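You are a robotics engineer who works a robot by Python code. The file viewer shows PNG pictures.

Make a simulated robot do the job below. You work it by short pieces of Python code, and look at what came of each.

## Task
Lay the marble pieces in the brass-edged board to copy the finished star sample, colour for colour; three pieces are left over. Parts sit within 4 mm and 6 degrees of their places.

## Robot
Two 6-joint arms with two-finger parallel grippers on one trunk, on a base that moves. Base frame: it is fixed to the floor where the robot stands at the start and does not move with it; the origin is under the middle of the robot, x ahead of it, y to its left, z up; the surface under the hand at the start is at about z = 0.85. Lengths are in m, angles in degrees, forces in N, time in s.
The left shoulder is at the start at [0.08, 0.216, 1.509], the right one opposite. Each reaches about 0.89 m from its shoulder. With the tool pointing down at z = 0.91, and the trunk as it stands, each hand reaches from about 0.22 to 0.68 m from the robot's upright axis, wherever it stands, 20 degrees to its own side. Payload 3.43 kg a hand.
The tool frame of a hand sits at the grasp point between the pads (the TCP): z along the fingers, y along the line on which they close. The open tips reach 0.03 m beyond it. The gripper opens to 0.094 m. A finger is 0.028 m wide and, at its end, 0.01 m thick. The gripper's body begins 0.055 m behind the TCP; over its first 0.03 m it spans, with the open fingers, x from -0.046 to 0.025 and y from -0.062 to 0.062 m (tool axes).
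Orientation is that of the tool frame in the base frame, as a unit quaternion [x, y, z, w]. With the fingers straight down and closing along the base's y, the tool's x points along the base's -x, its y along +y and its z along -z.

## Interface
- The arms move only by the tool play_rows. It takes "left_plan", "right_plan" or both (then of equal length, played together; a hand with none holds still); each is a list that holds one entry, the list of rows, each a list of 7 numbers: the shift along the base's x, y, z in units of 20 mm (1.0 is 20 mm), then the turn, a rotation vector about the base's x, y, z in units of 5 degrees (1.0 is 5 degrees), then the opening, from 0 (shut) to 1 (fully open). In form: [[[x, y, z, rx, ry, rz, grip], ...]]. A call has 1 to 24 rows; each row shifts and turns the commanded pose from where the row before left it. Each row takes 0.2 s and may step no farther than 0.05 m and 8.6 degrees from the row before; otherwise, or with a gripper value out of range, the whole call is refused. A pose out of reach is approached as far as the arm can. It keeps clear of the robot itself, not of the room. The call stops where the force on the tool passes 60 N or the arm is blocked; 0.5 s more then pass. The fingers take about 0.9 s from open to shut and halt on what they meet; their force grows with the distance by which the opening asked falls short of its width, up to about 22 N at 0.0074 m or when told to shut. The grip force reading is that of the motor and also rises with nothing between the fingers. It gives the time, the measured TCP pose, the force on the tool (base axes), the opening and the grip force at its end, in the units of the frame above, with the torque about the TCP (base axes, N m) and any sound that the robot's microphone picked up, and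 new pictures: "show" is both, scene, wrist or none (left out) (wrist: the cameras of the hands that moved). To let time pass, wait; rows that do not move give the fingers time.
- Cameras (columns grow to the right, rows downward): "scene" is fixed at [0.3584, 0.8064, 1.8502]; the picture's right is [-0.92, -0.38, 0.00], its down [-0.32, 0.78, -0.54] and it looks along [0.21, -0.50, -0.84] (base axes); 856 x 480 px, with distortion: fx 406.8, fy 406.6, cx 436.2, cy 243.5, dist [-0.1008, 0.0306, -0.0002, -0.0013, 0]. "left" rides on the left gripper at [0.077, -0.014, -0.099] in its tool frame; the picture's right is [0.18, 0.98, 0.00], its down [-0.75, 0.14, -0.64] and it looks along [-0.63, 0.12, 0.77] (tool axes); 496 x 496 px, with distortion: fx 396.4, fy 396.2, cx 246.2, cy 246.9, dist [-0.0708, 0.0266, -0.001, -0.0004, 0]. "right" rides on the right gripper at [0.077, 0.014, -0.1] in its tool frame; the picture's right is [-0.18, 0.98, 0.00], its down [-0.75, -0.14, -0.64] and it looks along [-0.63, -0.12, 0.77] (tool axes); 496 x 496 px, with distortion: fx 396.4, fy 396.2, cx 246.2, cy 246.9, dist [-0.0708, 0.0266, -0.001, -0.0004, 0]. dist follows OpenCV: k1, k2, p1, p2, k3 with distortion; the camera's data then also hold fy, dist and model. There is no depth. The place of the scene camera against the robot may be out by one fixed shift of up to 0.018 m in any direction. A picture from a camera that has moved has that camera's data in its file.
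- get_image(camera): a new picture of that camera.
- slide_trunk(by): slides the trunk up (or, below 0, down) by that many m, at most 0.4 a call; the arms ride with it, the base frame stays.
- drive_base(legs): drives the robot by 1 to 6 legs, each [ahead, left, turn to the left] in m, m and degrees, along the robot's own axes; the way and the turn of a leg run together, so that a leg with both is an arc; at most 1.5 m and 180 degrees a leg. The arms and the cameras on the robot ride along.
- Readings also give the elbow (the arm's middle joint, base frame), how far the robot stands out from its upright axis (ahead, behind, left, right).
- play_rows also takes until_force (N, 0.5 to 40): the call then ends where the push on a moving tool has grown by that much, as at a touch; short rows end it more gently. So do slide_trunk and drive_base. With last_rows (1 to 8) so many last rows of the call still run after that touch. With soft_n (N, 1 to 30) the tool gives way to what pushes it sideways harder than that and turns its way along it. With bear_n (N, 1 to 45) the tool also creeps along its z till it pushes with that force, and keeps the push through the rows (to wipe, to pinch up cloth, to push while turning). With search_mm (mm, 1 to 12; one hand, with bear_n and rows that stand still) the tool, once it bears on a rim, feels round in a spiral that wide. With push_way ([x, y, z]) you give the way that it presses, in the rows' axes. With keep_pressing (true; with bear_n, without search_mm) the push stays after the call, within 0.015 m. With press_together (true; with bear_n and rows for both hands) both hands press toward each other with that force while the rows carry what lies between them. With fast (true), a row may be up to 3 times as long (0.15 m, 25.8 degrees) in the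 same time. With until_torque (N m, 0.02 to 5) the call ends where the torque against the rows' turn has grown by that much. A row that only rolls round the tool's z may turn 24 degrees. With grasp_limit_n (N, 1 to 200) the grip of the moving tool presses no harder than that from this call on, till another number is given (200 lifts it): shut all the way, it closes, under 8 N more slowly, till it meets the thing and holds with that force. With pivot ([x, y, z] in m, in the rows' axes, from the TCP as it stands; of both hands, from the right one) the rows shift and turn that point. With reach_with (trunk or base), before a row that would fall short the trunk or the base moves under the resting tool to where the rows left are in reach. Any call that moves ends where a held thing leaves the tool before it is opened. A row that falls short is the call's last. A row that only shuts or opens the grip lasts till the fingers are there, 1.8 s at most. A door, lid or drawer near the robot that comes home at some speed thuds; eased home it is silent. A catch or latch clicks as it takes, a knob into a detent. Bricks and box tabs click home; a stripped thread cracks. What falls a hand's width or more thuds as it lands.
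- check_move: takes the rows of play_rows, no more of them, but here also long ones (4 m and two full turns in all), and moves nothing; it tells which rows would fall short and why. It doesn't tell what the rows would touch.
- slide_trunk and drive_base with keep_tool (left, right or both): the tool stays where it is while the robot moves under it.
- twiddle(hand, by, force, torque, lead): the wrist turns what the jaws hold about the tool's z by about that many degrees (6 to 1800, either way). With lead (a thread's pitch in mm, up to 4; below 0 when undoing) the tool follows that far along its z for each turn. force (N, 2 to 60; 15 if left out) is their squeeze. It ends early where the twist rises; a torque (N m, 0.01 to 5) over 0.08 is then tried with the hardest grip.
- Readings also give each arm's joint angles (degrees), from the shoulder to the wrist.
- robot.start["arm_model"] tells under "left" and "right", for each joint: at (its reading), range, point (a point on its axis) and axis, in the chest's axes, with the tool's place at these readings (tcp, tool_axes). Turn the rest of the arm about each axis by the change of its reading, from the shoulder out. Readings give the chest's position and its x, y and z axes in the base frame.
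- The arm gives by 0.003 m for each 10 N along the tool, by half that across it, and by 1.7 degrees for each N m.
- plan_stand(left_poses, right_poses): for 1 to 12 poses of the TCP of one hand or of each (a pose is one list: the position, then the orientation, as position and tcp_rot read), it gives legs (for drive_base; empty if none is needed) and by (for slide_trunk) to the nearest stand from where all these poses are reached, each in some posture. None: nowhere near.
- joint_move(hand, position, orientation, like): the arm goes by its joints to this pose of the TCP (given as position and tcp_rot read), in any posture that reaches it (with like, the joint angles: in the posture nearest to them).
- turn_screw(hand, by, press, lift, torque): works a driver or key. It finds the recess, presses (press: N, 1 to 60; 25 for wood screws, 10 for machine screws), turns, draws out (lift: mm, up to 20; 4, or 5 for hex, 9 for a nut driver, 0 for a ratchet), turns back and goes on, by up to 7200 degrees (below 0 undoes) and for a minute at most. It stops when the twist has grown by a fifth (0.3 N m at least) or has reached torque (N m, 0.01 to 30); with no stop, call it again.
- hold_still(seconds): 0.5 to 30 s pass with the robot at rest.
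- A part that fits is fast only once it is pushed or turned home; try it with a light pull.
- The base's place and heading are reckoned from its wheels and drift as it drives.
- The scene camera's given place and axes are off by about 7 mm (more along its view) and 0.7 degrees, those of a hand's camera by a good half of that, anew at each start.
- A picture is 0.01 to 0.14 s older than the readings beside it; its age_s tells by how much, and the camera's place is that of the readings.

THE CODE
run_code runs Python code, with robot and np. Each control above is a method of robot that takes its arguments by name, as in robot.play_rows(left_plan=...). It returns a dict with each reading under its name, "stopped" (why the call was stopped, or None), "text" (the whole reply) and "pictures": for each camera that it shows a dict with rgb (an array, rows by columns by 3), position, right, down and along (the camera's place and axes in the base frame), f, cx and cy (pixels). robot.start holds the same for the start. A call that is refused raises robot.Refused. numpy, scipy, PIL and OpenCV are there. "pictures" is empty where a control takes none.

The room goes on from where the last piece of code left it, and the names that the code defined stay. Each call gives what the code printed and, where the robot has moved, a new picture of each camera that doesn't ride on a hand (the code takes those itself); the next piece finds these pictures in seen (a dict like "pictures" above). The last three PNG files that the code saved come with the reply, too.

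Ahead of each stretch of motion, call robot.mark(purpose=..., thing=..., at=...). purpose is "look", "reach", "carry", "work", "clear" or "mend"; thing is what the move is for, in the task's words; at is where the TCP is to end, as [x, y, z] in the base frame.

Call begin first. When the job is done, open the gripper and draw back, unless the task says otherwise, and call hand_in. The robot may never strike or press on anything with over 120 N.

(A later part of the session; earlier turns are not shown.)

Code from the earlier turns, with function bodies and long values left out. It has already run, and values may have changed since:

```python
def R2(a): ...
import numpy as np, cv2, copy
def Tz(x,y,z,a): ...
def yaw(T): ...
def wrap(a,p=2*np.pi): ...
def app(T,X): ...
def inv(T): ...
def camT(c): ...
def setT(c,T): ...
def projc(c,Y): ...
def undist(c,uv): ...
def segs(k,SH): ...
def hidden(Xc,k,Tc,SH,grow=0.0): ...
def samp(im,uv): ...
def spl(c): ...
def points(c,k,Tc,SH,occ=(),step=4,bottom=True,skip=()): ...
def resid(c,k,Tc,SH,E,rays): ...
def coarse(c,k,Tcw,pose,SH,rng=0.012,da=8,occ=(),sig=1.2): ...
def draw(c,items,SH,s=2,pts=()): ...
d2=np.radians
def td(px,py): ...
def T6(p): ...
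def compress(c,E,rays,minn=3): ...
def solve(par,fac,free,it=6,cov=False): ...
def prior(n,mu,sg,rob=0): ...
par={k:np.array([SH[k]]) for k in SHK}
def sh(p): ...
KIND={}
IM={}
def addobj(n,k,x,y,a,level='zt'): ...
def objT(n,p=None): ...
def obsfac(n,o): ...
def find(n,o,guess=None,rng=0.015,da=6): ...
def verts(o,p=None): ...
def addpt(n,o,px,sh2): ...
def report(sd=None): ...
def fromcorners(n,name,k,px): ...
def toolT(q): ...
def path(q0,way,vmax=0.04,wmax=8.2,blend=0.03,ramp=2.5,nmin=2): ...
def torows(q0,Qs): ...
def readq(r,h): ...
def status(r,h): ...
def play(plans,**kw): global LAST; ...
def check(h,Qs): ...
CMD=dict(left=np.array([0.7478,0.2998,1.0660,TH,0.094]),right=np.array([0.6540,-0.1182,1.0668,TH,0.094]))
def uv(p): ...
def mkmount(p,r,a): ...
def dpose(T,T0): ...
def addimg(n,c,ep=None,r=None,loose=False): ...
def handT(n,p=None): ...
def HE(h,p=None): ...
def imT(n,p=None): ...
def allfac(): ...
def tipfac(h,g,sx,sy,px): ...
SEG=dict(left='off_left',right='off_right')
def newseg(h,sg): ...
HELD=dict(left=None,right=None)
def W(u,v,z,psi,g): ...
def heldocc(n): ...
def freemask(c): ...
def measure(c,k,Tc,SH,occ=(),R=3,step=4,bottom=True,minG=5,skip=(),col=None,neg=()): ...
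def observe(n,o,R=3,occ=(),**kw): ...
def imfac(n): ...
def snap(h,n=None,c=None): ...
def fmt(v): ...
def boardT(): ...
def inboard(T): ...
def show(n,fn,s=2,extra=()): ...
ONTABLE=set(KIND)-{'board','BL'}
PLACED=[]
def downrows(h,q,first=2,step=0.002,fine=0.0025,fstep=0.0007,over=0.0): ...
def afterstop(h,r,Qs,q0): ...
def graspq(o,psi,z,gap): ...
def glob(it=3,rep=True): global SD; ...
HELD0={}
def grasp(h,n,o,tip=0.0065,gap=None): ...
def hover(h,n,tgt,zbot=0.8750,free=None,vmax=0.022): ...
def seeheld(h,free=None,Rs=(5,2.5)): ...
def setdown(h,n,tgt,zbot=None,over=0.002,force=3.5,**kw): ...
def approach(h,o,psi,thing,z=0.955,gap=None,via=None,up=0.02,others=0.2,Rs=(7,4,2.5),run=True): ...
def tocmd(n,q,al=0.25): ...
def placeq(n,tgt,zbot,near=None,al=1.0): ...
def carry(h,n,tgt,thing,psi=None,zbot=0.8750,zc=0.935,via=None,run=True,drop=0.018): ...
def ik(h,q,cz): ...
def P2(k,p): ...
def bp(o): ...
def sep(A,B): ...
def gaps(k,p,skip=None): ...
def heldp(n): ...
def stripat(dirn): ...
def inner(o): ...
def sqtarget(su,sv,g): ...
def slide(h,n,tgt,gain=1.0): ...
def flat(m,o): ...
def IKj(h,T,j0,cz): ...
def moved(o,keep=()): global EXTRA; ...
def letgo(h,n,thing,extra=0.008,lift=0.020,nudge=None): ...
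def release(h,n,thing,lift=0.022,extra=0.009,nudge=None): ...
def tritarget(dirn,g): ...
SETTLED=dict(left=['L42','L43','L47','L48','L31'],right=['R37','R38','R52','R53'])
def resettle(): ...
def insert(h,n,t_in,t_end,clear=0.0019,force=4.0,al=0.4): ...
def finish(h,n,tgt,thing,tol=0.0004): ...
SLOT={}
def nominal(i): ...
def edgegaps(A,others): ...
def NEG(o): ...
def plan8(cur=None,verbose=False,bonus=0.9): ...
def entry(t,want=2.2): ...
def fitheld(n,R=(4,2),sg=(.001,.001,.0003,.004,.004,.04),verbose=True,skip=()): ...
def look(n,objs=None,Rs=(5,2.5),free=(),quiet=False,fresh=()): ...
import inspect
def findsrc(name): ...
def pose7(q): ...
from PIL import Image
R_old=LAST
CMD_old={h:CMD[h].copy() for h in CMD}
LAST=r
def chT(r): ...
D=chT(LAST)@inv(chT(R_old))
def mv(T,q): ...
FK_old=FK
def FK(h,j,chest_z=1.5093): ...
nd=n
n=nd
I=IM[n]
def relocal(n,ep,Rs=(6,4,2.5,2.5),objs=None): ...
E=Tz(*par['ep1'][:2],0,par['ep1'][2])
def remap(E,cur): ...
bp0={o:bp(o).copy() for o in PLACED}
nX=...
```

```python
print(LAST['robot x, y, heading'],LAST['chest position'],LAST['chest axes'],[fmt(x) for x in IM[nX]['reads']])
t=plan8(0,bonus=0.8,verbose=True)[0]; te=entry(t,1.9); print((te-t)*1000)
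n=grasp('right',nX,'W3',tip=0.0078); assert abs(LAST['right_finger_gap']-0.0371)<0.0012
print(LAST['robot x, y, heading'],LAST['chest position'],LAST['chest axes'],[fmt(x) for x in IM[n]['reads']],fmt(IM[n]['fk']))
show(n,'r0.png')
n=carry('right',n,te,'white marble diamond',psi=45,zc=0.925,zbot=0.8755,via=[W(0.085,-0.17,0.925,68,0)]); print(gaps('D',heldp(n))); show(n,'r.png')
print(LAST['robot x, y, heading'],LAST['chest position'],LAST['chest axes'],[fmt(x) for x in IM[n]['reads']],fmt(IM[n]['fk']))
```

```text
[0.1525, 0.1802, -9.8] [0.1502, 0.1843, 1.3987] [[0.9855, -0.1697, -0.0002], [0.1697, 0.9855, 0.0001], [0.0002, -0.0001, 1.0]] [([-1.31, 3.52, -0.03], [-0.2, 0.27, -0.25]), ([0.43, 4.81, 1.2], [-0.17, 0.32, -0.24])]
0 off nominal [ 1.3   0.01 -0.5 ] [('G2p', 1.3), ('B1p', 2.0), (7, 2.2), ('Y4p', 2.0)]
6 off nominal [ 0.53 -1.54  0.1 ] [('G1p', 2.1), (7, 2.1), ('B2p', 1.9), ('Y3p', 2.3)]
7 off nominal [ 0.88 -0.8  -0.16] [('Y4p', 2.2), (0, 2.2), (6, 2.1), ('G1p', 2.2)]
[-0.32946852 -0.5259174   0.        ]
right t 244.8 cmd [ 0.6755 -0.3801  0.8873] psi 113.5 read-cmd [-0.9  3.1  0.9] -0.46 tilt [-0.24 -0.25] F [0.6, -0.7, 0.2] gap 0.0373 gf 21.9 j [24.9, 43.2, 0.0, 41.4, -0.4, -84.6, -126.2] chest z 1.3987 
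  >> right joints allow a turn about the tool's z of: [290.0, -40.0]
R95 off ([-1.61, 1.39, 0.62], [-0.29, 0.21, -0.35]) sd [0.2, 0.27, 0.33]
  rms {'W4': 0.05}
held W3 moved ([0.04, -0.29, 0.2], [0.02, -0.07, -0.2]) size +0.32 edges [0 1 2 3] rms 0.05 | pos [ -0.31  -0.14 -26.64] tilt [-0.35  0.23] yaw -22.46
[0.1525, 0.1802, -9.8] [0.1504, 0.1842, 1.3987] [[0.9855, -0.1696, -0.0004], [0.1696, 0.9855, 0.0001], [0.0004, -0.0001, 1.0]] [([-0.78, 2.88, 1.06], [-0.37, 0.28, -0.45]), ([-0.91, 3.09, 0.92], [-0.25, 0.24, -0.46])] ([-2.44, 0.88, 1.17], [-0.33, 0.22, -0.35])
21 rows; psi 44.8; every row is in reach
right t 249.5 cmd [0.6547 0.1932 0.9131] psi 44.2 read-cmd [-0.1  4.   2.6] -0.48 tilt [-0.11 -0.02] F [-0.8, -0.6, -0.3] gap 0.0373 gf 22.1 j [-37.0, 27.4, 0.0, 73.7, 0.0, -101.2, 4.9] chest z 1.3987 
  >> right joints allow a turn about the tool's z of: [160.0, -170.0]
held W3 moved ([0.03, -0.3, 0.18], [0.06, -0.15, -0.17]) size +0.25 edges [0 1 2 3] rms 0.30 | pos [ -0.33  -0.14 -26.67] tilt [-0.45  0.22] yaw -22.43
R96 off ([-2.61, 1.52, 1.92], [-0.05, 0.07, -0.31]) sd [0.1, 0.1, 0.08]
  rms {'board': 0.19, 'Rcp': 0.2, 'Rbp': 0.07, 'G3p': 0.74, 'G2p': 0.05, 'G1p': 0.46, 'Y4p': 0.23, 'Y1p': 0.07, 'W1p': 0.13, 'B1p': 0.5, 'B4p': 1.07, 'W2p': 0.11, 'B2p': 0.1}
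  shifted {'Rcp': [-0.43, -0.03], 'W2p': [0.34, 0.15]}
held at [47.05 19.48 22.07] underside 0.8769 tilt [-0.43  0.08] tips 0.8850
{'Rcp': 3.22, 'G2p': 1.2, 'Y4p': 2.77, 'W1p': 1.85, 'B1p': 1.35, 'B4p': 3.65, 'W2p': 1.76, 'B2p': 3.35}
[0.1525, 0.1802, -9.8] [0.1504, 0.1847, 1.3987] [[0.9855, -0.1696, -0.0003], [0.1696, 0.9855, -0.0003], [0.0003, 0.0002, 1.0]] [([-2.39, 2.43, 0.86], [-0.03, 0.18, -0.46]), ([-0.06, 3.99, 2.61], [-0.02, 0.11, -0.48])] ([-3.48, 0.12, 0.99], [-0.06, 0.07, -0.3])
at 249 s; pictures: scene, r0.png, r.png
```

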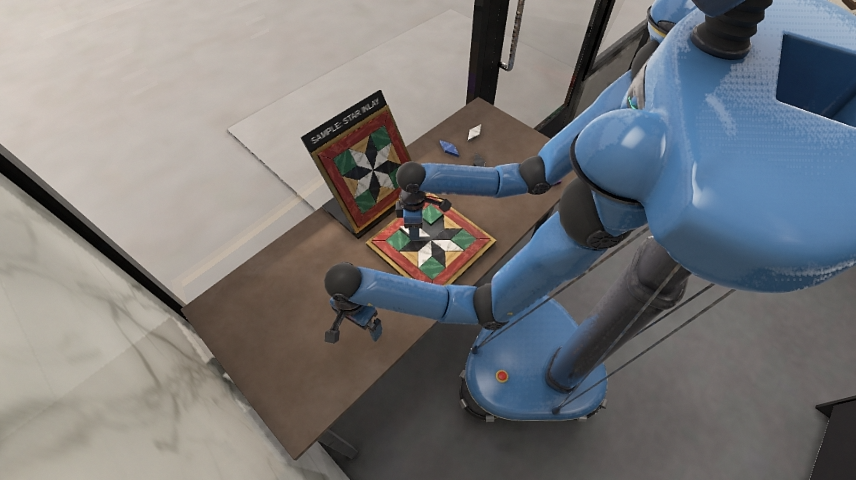

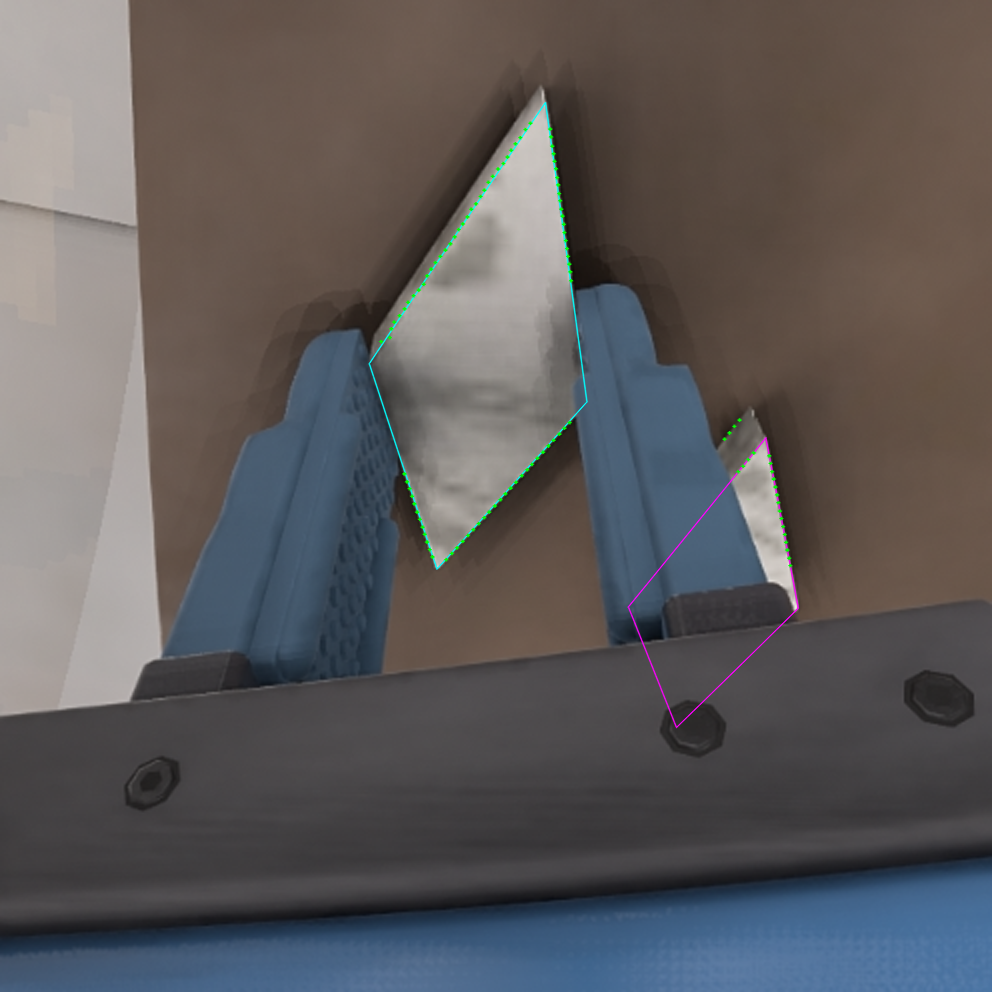

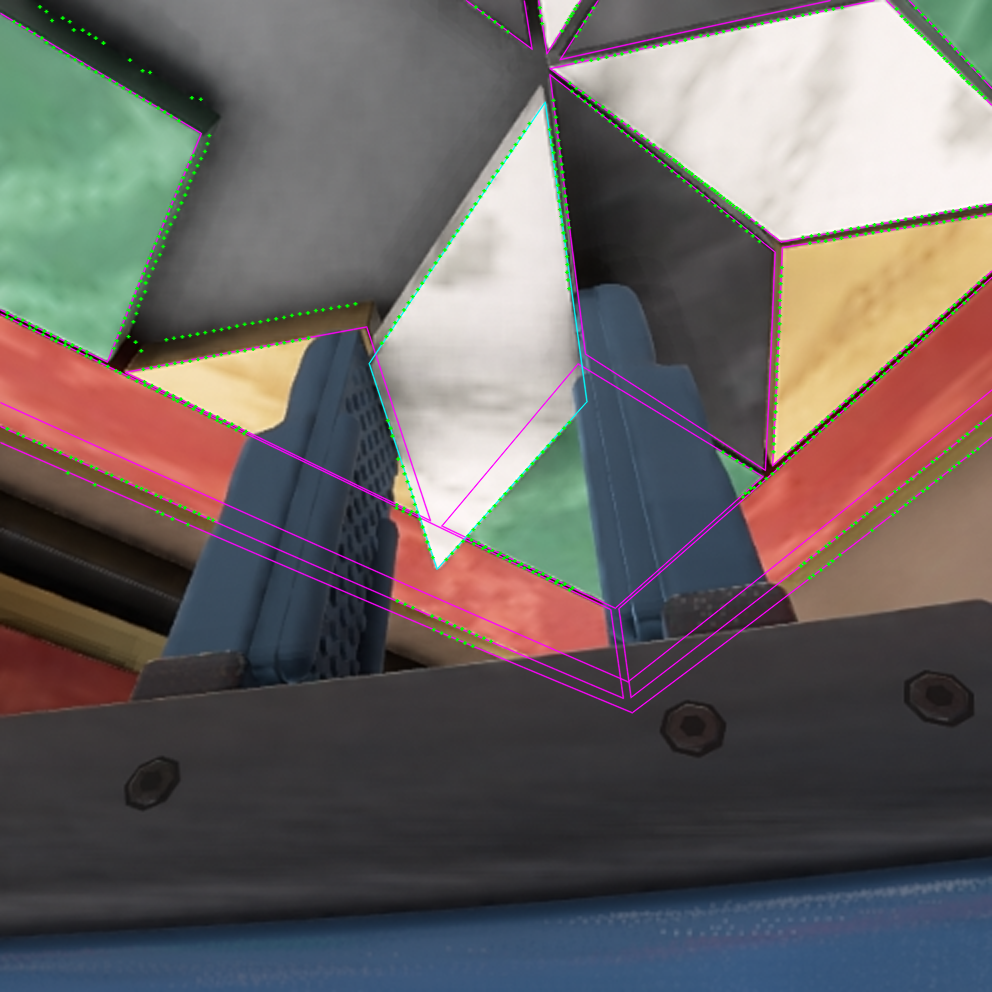

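```python
par[SEG['right']][:3]=[-0.0019,0.0013,0.0011]; par[SEG['right']][5]=d2(-0.28)
t=plan8(0,bonus=0.8,verbose=True)[0]; te=entry(t,1.9); print((te-t)*1000)
nh=n; Th_hover=HELD['right']
n=insert('right',n,te,t,al=0.5,force=3.5); show(n,'r0.png')
print(IM[n]['ok'], (t-heldp(n))[:2]*1000, [fmt(x) for x in IM[n]['reads']],fmt(IM[n]['fk']))
if IM[n]['ok'] and np.linalg.norm((t-heldp(n))[:2])<0.0016:
    n=finish('right',n,t,'white marble diamond'); SLOT[0]='W3p'; print((bp('W3p')-nominal(0))*[1000,1000,57.3]); show(n,'r.png')
```

```text
0 off nominal [ 0.92 -0.11 -0.58] [('G2p', 1.3), ('B1p', 2.0), (7, 2.3), ('Y4p', 2.0)]
6 off nominal [ 0.56 -1.48 -0.1 ] [('G1p', 2.0), (7, 2.1), ('B2p', 1.8), ('Y3p', 2.2)]
7 off nominal [ 1.18 -1.03 -0.31] [('Y4p', 2.1), (0, 2.3), (6, 2.1), ('G1p', 2.3)]
[-0.29878439 -0.48869067  0.        ]
step mm (u,v,z) [ 0.33 -0.65] -3.86 deg -0.15 underside to 0.8648
right t 251.5 cmd [0.655  0.1929 0.9014] psi 44.1 read-cmd [-0.3  3.2  1.3] -0.33 tilt [-0.11 -0.02] F [-0.4, -0.3, -0.6] gap 0.0373 gf 21.0 j [-36.9, 27.4, 0.0, 71.4, 0.0, -99.0, 4.9] chest z 1.3987 
  >> right joints allow a turn about the tool's z of: [160.0, -170.0]
held W3 moved ([0.06, -0.31, 0.18], [0.06, -0.15, -0.17]) size +0.23 edges [0 1 2 3] rms 0.10 | pos [ -0.31  -0.16 -26.66] tilt [-0.44  0.23] yaw -22.43
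R97 off ([-2.1, 1.7, 1.2], [-0.08, 0.13, -0.23]) sd [0.09, 0.1, 0.07]
  rms {'board': 0.13, 'Rcp': 0.23, 'Rbp': 0.11, 'G3p': 0.5, 'G2p': 0.05, 'G1p': 0.56, 'Y4p': 0.22, 'Y1p': 0.12, 'W1p': 0.19, 'B1p': 0.47, 'B4p': 0.73, 'W2p': 0.18, 'B2p': 0.16}
held at [47.91 19.64 22.01] underside 0.8645 tilt [-0.37  0.12] tips 0.8726
gaps {'Rcp': 2.27, 'G2p': 1.06, 'Y4p': 2.33, 'W1p': 2.79, 'B1p': 1.72, 'B4p': 4.07, 'W2p': 2.29, 'B2p': 3.61}
True [-0.04764355 -0.307076  ] [([-2.81, 2.48, 0.25], [-0.14, 0.14, -0.14]), ([-0.31, 3.23, 1.27], [-0.02, 0.11, -0.33])] ([-3.08, -0.18, -0.16], [-0.1, 0.16, -0.25])
nudge [-0. -0.] 0
right t 253.2 cmd [0.655  0.1929 0.9214] psi 44.1 read-cmd [0.9 1.8 1. ] -0.33 tilt [-0.11 -0.02] F [0.8, -0.5, 0.5] gap 0.046 gf 0.2 j [-36.9, 27.6, 0.0, 74.8, 0.0, -102.6, 4.8] chest z 1.3987 
  >> right joints allow a turn about the tool's z of: [160.0, -170.0]
R98 off ([-2.24, 1.24, 1.94], [-0.08, 0.08, -0.22]) sd [0.1, 0.1, 0.08]
  rms {'board': 0.07, 'Rcp': 0.19, 'Rbp': 0.1, 'G3p': 0.76, 'G2p': 0.04, 'G1p': 0.42, 'Y4p': 0.22, 'Y1p': 0.06, 'W1p': 0.12, 'B1p': 0.56, 'B4p': 0.07, 'B2p': 0.01, 'W3p': 0.2}
  shifted {'B1p': [0.15, -0.73], 'W3p': [-0.04, -0.83]}
W3p at [47.88 18.81 21.08] gaps {'Rcp': 1.97, 'G2p': 1.83, 'Y4p': 1.02, 'W1p': 2.42, 'B1p': 1.56, 'B4p': 3.97, 'W2p': 2.12, 'B2p': 3.53}
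free fit W3p ([-0.2, -0.04, 0.44], [0.26, -0.37, -0.04]) edges [0 1 2 3 6]
[ 0.93224365 -0.63095238 -1.41889403]
at 253 s; pictures: scene, r0.png, r.png
```

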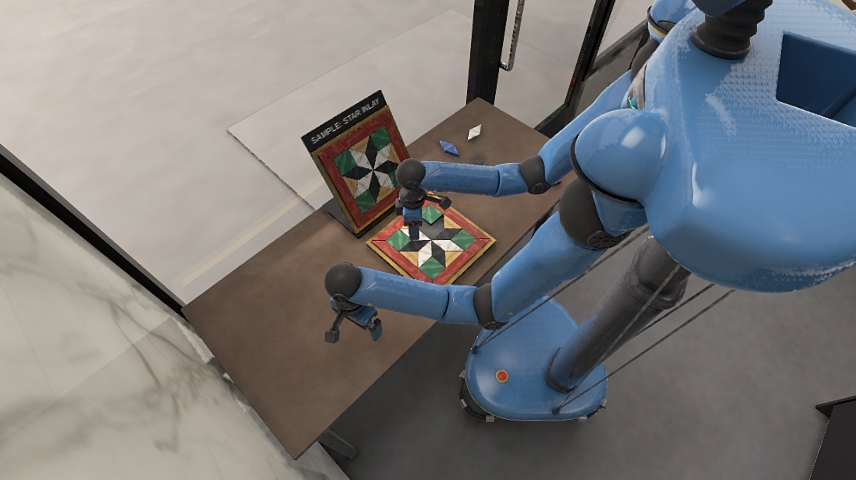

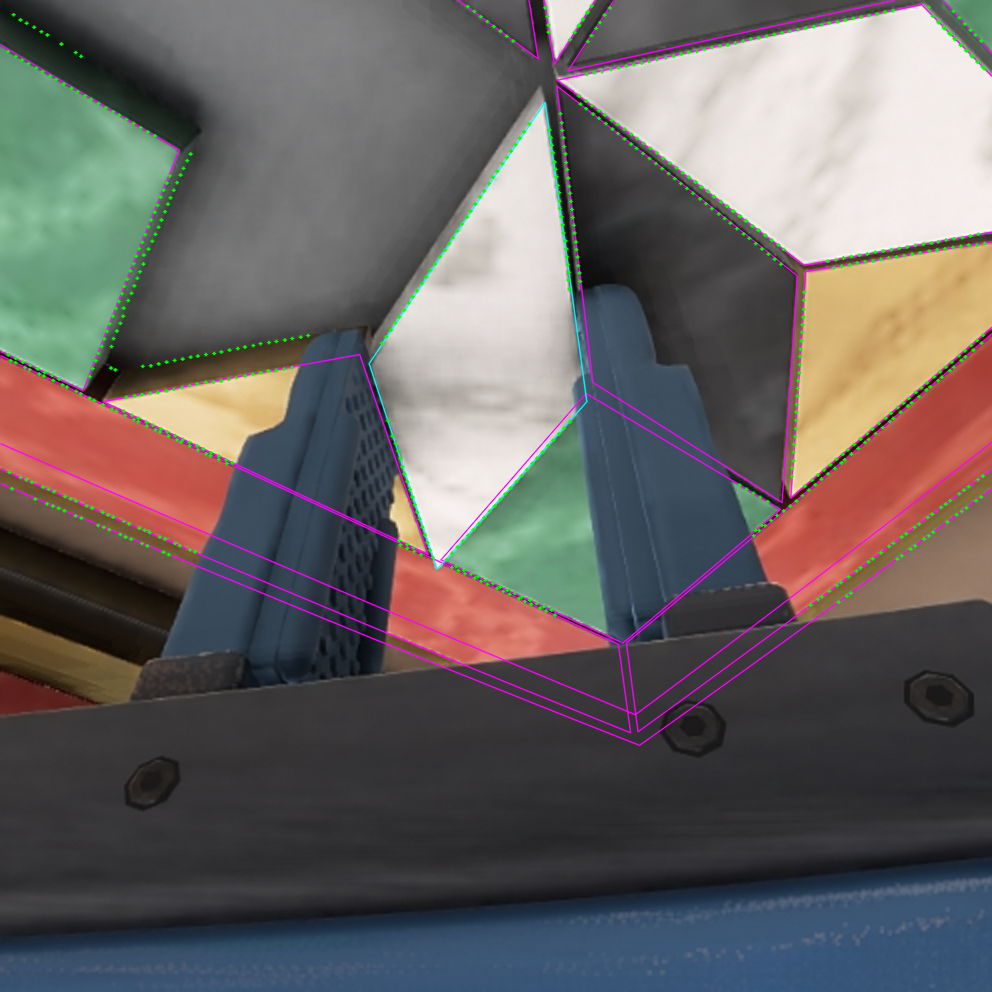

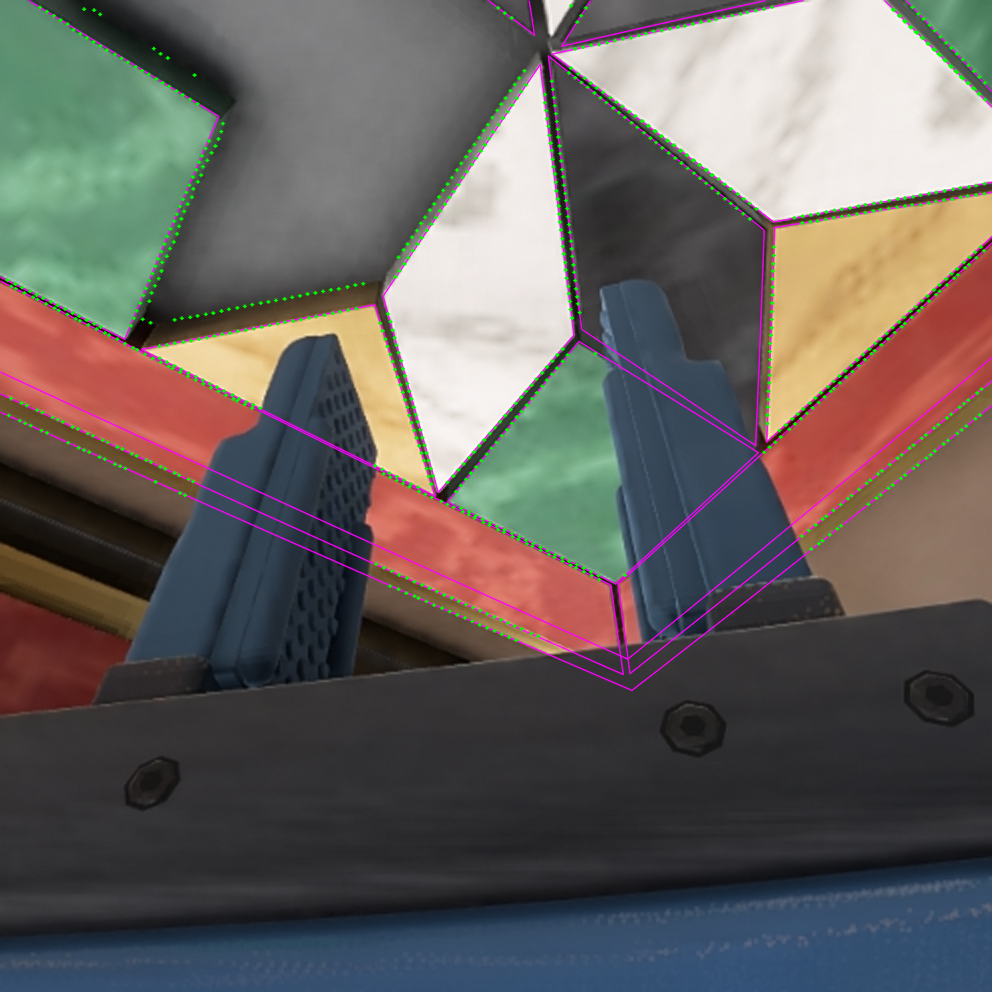

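```python
par[SEG['right']]=np.mean([par['i_'+m] for m in SETTLED['right']]+[par[SEG['right']]],0); print(fmt(par[SEG['right']]))
nX=approach('right','B5',-14,'black marble diamond',z=0.915,up=0,others=0.1,via=[W(0.07,-0.15,0.926,18,0.053)],Rs=(9,5,2.5))
show(nX,'r.png'); print(bp('B5')*[1,1,57.3],'fk',fmt(IM[nX]['fk']),[fmt(x) for x in IM[nX]['reads']])
```

```text
([-2.08, 1.41, 1.41], [-0.1, 0.08, -0.24])
12 rows; psi -14.2; every row is in reach
right t 256.1 cmd [ 0.5683 -0.1686  0.915 ] psi -14.8 read-cmd [-1.4  3.7  1.7] -0.11 tilt [0.04 0.11] F [-1.6, -0.5, -0.5] gap 0.0522 gf 0.0 j [8.7, 7.4, 0.0, 103.2, 0.2, -110.5, 18.1] chest z 1.3987 
  >> right joints allow a turn about the tool's z of: [150.0, -190.0]
R99 off ([-2.94, 1.68, 0.24], [0.11, -0.09, -0.15]) sd [0.41, 0.41, 0.22]
  rms {'B5': 0.53}
[  0.10651345  -0.34898633 142.44534337] fk ([-3.84, 0.79, 1.43], [0.14, -0.16, -0.15]) [([-2.86, 3.72, 0.78], [0.22, -0.11, -0.06]), ([-1.4, 3.72, 1.7], [0.11, -0.04, -0.11])]
at 256 s; pictures: scene, r.png
```

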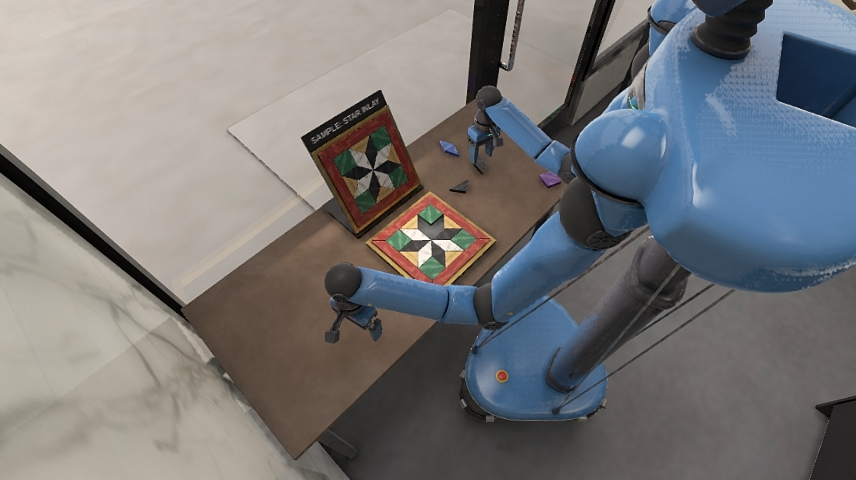

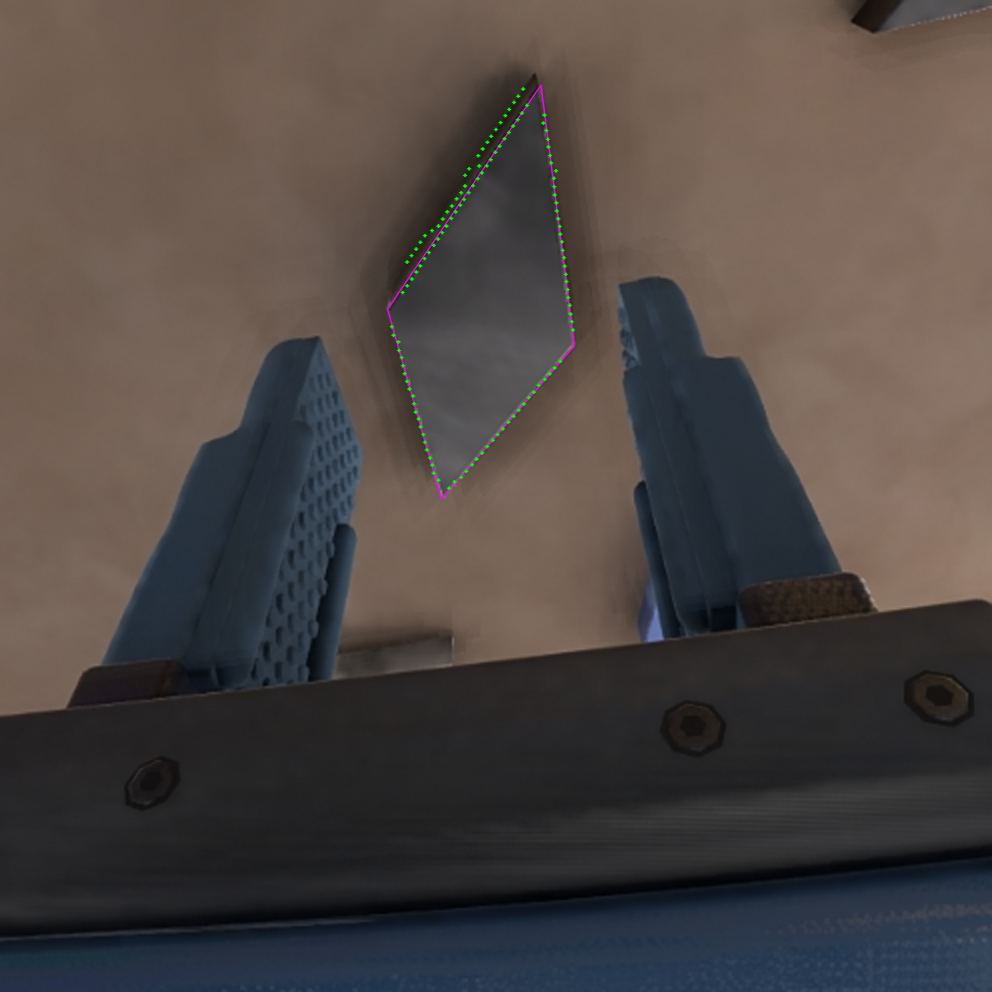

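```python
t=plan8(7,bonus=0.8,verbose=True)[7]; te=entry(t,1.9); print((te-t)*1000)
n=grasp('right',nX,'B5',tip=0.0078); assert abs(LAST['right_finger_gap']-0.0371)<0.0012
show(n,'r0.png'); print(fmt(par['i_'+n]))
n=carry('right',n,te,'black marble diamond',psi=0,zc=0.925,zbot=0.8752); print(gaps('D',heldp(n))); show(n,'r.png')
print([fmt(x) for x in IM[n]['reads']],fmt(IM[n]['fk']))
```

```text
6 off nominal [ 0.44 -1.03 -0.31] [('G1p', 1.9), (7, 2.2), ('B2p', 1.8), ('Y3p', 2.2)]
7 off nominal [ 1.5  -0.89 -0.78] [('Y4p', 1.6), ('W3p', 1.5), (6, 2.2), ('G1p', 2.1)]
[-0.06447701 -0.25680031  0.        ]
right t 258.4 cmd [ 0.57   -0.1707  0.8863] psi -15.4 read-cmd [-0.9  2.9  0.3] -0.27 tilt [-0.29  0.22] F [-0.1, -0.6, -1.2] gap 0.0369 gf 22.2 j [8.8, 7.2, 0.0, 98.0, 0.1, -105.4, 18.7] chest z 1.3987 
  >> right joints allow a turn about the tool's z of: [150.0, -190.0]
R100 off ([-1.7, 1.33, 0.01], [0.12, 0.17, -0.25]) sd [0.42, 0.42, 0.42]
  rms {}
held B5 moved ([-0.01, -0.23, 0.09], [0.09, 0.15, 0.08]) size +0.09 edges [0 1 2 3] rms 0.40 | pos [ -0.38  -0.03 -25.15] tilt [-0.31  0.13] yaw 157.61
([-1.7, 1.33, 0.01], [0.12, 0.17, -0.25])
14 rows; psi -0.6; every row is in reach
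right t 261.5 cmd [0.6404 0.1553 0.9104] psi -1.2 read-cmd [-1.1  2.8  1. ] -0.49 tilt [-0.31  0.18] F [-0.1, 0.3, -0.3] gap 0.0369 gf 21.7 j [-33.7, 22.4, 0.0, 80.8, 0.2, -103.4, 47.3] chest z 1.3987 
  >> right joints allow a turn about the tool's z of: [120.0, -220.0]
held B5 moved ([0.87, -0.49, -0.13], [0.14, -0.05, -0.27]) size +0.27 edges [0 1 2 3] rms 0.60 | pos [ -1.09   0.54 -25.38] tilt [-0.11  0.11] yaw 157.26
R101 off ([-2.16, 1.6, -0.13], [0.1, 0.17, -0.46]) sd [0.09, 0.1, 0.09]
  rms {'board': 0.08, 'Rcp': 0.25, 'Rdp': 0.19, 'G2p': 0.21, 'G1p': 0.27, 'Y4p': 0.04, 'Y3p': 0.11, 'Y1p': 0.57, 'W1p': 0.02, 'B1p': 0.02, 'W2p': 0.02, 'B2p': 0.09, 'W3p': 0.52}
  shifted {'B2p': [-0.32, 2.0]}
held at [ 47.54 -19.84 156.16] underside 0.8734 tilt [0.11 0.04] tips 0.8803
{'Rcp': 3.01, 'G1p': 1.86, 'Y4p': 1.74, 'W1p': 3.06, 'B1p': 2.81, 'B4p': 2.67, 'W2p': 3.57, 'B2p': 3.76, 'W3p': 1.16}
[([-0.76, 2.47, -0.31], [0.15, 0.28, -0.57]), ([-1.09, 2.82, 1.02], [0.18, 0.31, -0.49])] ([-2.93, 0.12, -0.89], [0.08, 0.25, -0.5])
at 262 s; pictures: scene, r0.png, r.png
```

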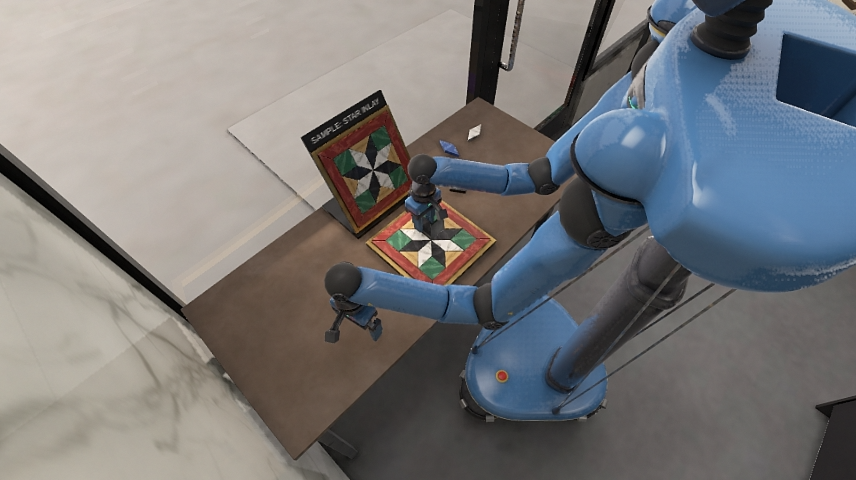

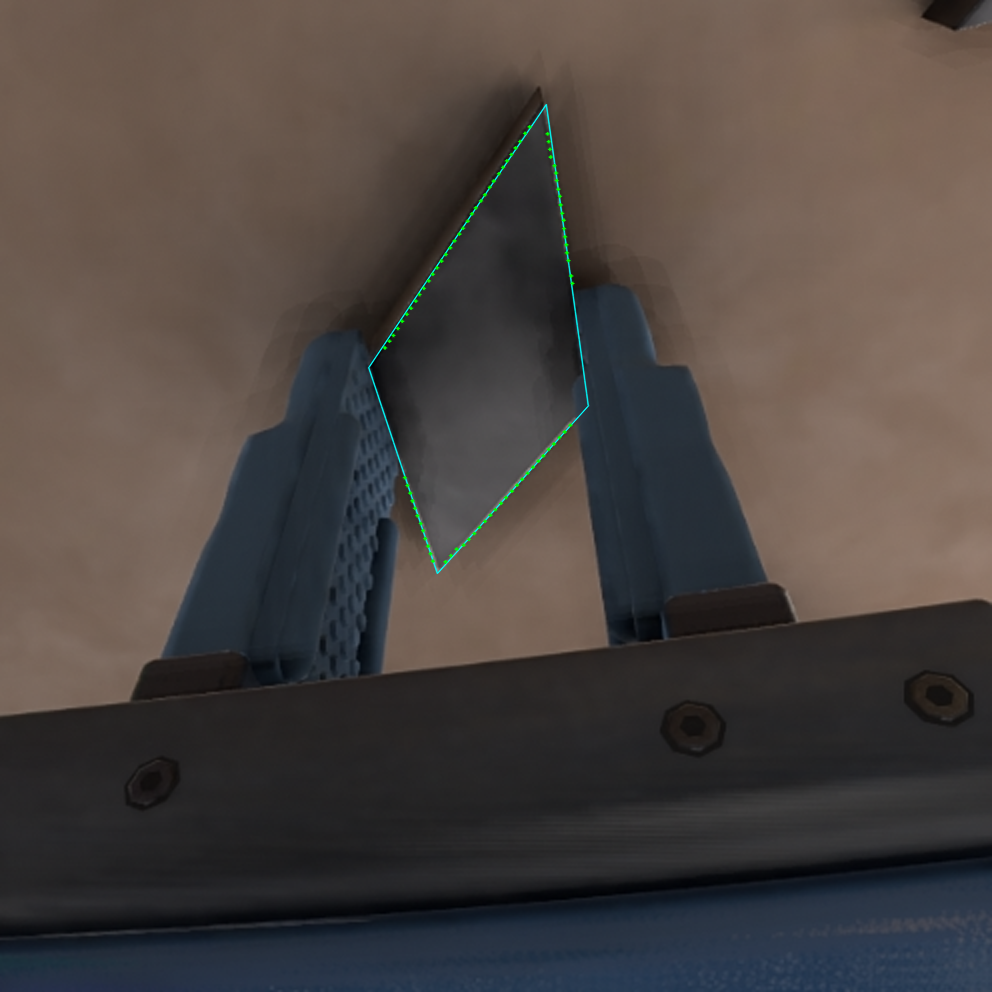

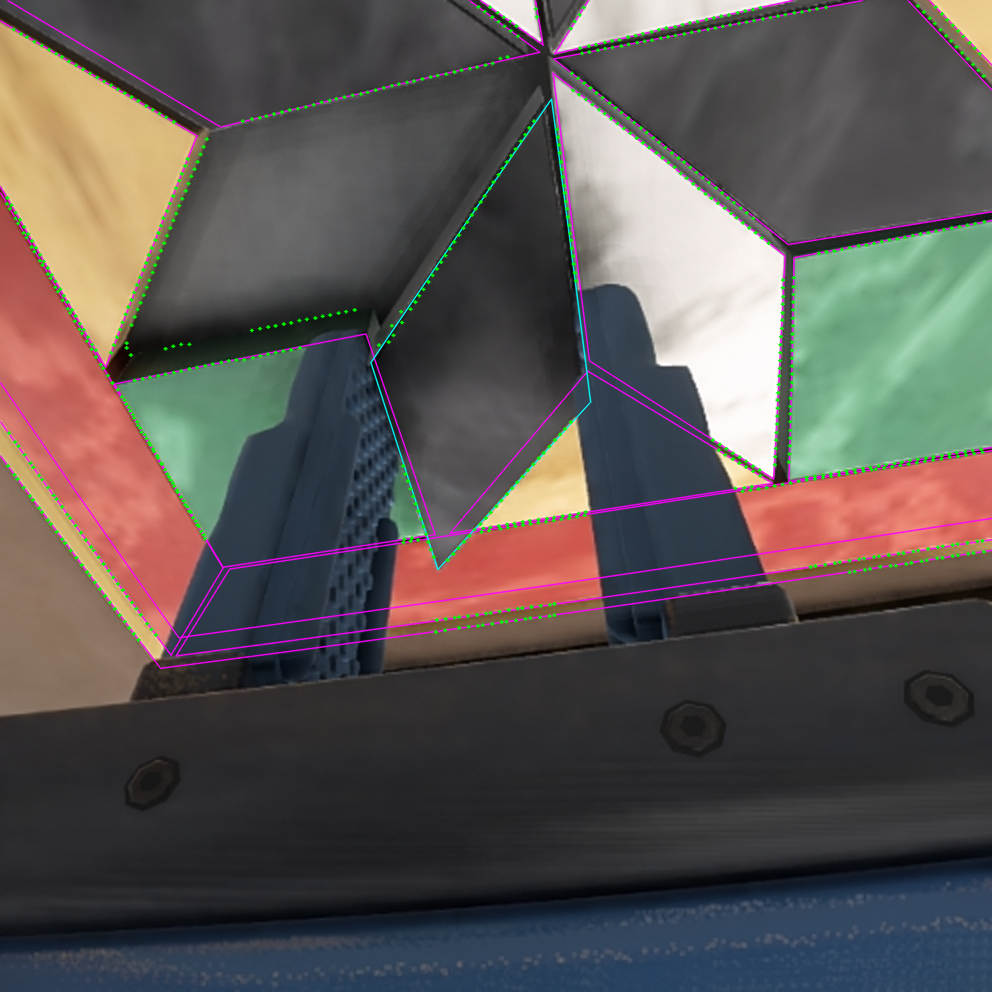

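```python
nh=n
par['o_B2p']=IM[nh]['pri']['B2p'].copy(); par['o_B2p'][:2]+=R2(par['o_board'][2])@[-0.0002,0]
HELD['right']=HELD0['right']; fitheld('R100'); TH_good=HELD['right']
print(inboard(handT(nh)@TH_good[1]),gaps('D',heldp(nh)))
t=plan8(7,bonus=0.8,verbose=True)[7]; te=entry(t,1.9); print((te-t)*1000)
FREE=[p for p in PLACED if p[0]!='B']
def seeheld(h,free=None,Rs=(5,2.5)):
    n=snap(h); keep=HELD[h]; fitheld(n)
    if np.abs((HELD[h][1]-keep[1])[:3,3]).max()<0.0015: HELD[h]=keep
    else: print('HELD PIECE MOVED?')
    look(n,free=[p for p in PLACED if p[0]!='B'] if free is None else free,Rs=Rs); T=handT(n)@HELD[h][1]
    print('held at',inboard(T),'underside %.4f'%(T[2,3]-par['t'][0]),'tilt',np.degrees(T[:2,2]).round(2),'tips %.4f'%(handT(n)[2,3]-0.03)); return n
n=insert('right',nh,te,t,al=0.5,force=3.5); show(n,'r0.png')
print(IM[n]['ok'], (t-heldp(n))[:2]*1000, [fmt(x) for x in IM[n]['reads']],fmt(IM[n]['fk']))
```

```text
held B5 moved ([-0.01, -0.24, 0.09], [0.09, 0.16, 0.08]) size +0.09 edges [0 1 2 3] rms 0.39 | pos [ -0.37  -0.03 -25.15] tilt [-0.32  0.14] yaw 157.61
[ 48.25 -20.42 156.51] {'Rcp': 2.18, 'G1p': 1.56, 'Y4p': 1.68, 'W1p': 3.63, 'B1p': 3.83, 'B4p': 3.54, 'W2p': 4.59, 'B2p': 4.53, 'W3p': 1.71}
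6 off nominal [ 0.33 -1.16 -0.29] [('G1p', 2.0), (7, 2.3), ('B2p', 1.9), ('Y3p', 2.3)]
7 off nominal [ 1.44 -0.93 -0.65] [('Y4p', 1.6), ('W3p', 1.6), (6, 2.3), ('G1p', 1.9)]
[-0.238175  -0.1207359  0.       ]
step mm (u,v,z) [-0.13 -0.04] -1.21 deg 0.33 underside to 0.8663
right t 263.4 cmd [0.6405 0.1554 0.9023] psi -0.9 read-cmd [-1.3  3.5  1.7] -0.35 tilt [-0.31  0.18] F [0.2, -0.4, -0.2] gap 0.0369 gf 21.5 j [-33.7, 22.3, 0.0, 79.7, 0.2, -102.2, 46.8] chest z 1.3987 
  >> right joints allow a turn about the tool's z of: [120.0, -210.0]
held B5 moved ([0.53, -0.33, -0.03], [0.13, -0.02, -0.38]) size +0.44 edges [0 1 2 3] rms 0.61 | pos [ -0.84   0.26 -25.28] tilt [-0.14  0.11] yaw 157.15
R102 off ([-2.14, 2.24, 0.76], [0.07, 0.22, -0.32]) sd [0.04, 0.06, 0.08]
  rms {'board': 0.14, 'Rcp': 0.23, 'Rdp': 0.2, 'G2p': 0.24, 'G1p': 0.26, 'Y4p': 0.05, 'Y3p': 0.09, 'Y1p': 0.9, 'W1p': 0.09, 'B1p': 0.03, 'W2p': 0.04, 'B2p': 0.93, 'W3p': 0.44}
held at [ 48.07 -19.73 156.98] underside 0.8665 tilt [-0.02  0.19] tips 0.8731
gaps {'Rcp': 2.24, 'G1p': 2.59, 'Y4p': 1.38, 'W1p': 3.3, 'B1p': 3.37, 'B4p': 3.22, 'W2p': 4.27, 'B2p': 4.2, 'W3p': 1.21}
True [ 0.31176294 -0.64395272] [([-0.96, 2.96, 0.61], [0.1, 0.37, -0.41]), ([-1.3, 3.54, 1.71], [0.18, 0.31, -0.35])] ([-2.91, 0.09, 0.25], [0.09, 0.25, -0.33])
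at 263 s; pictures: scene, r0.png
```

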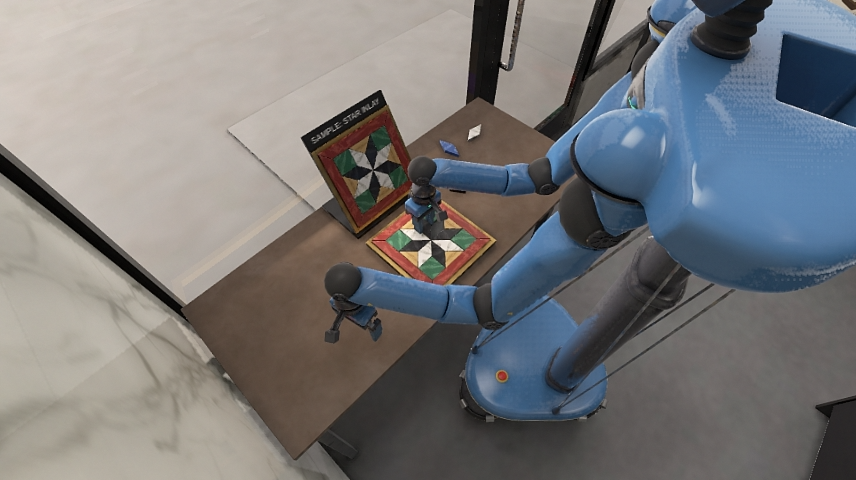

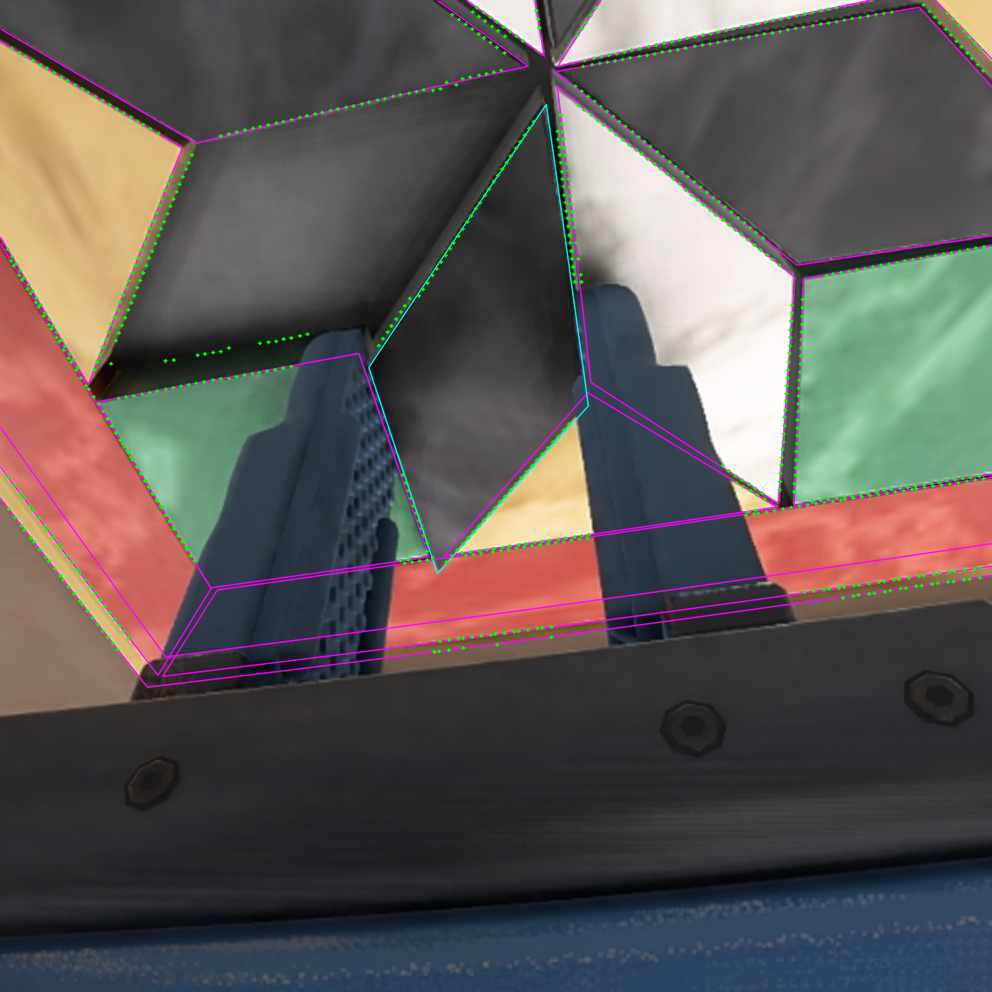

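```python
def letgo(h,n,thing,extra=0.008,lift=0.020,nudge=None):
    o=HELD[h][0]; r=release(h,n,thing,lift=lift,extra=extra,nudge=nudge); new=o+'p'; p0=bp(new)
    m=snap(h); look(m,free=[p for p in PLACED if p[0]!='B' or p==new],fresh=[new],Rs=(6,4,2.5)); print(new,'at',inboard(objT(new)),'gaps',gaps(KIND[new],bp(new),new)); flat(m,new); return m
n=finish('right',n,t,'black marble diamond',tol=0.001); SLOT[7]='B5p'; print((bp('B5p')-nominal(7))*[1000,1000,57.3]); show(n,'r.png')
plan8(6,verbose=True)
Image.fromarray(np.clip(IM[n]['c']['f32']*1.6,0,255).astype(np.uint8)).crop((20,0,340,280)).resize((1280,1120),Image.LANCZOS).save('r0.png')
```

```text
nudge [ 0. -0.] 0
right t 265.1 cmd [0.6405 0.1554 0.9223] psi -0.9 read-cmd [0.1 1.7 2.4] -0.35 tilt [-0.29  0.29] F [-0.3, 0.0, -0.7] gap 0.0462 gf 0.1 j [-33.6, 22.8, 0.0, 82.7, 0.2, -105.6, 46.7] chest z 1.3987 
  >> right joints allow a turn about the tool's z of: [120.0, -210.0]
R103 off ([-1.35, 1.62, 1.69], [0.08, 0.18, -0.31]) sd [0.05, 0.08, 0.09]
  rms {'board': 0.07, 'Rcp': 0.19, 'Rdp': 0.14, 'G2p': 0.16, 'G1p': 0.38, 'Y4p': 0.08, 'Y3p': 0.08, 'Y1p': 0.32, 'W1p': 0.04, 'B1p': 0.06, 'B2p': 0.76, 'W3p': 0.54, 'B5p': 0.66}
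  shifted {'Y4p': [0.11, 0.4], 'B5p': [0.84, 0.79]}
B5p at [ 48.91 -18.95 157.72] gaps {'Rcp': 1.21, 'G1p': 3.59, 'Y4p': 0.4, 'W1p': 3.86, 'B1p': 3.63, 'B4p': 3.02, 'W2p': 4.55, 'B2p': 4.8, 'W3p': 0.42}
free fit B5p ([0.01, 0.02, -0.07], [-1.69, 1.27, -0.19]) edges [0 4]
[   1.96510352    0.49613872 -179.79643161]
6 off nominal [ 0.35 -0.36 -0.42] [('G1p', 2.0), ('B5p', 2.6), ('B2p', 1.9), ('Y3p', 2.7)]
at 265 s; pictures: scene, r.png, r0.png
```

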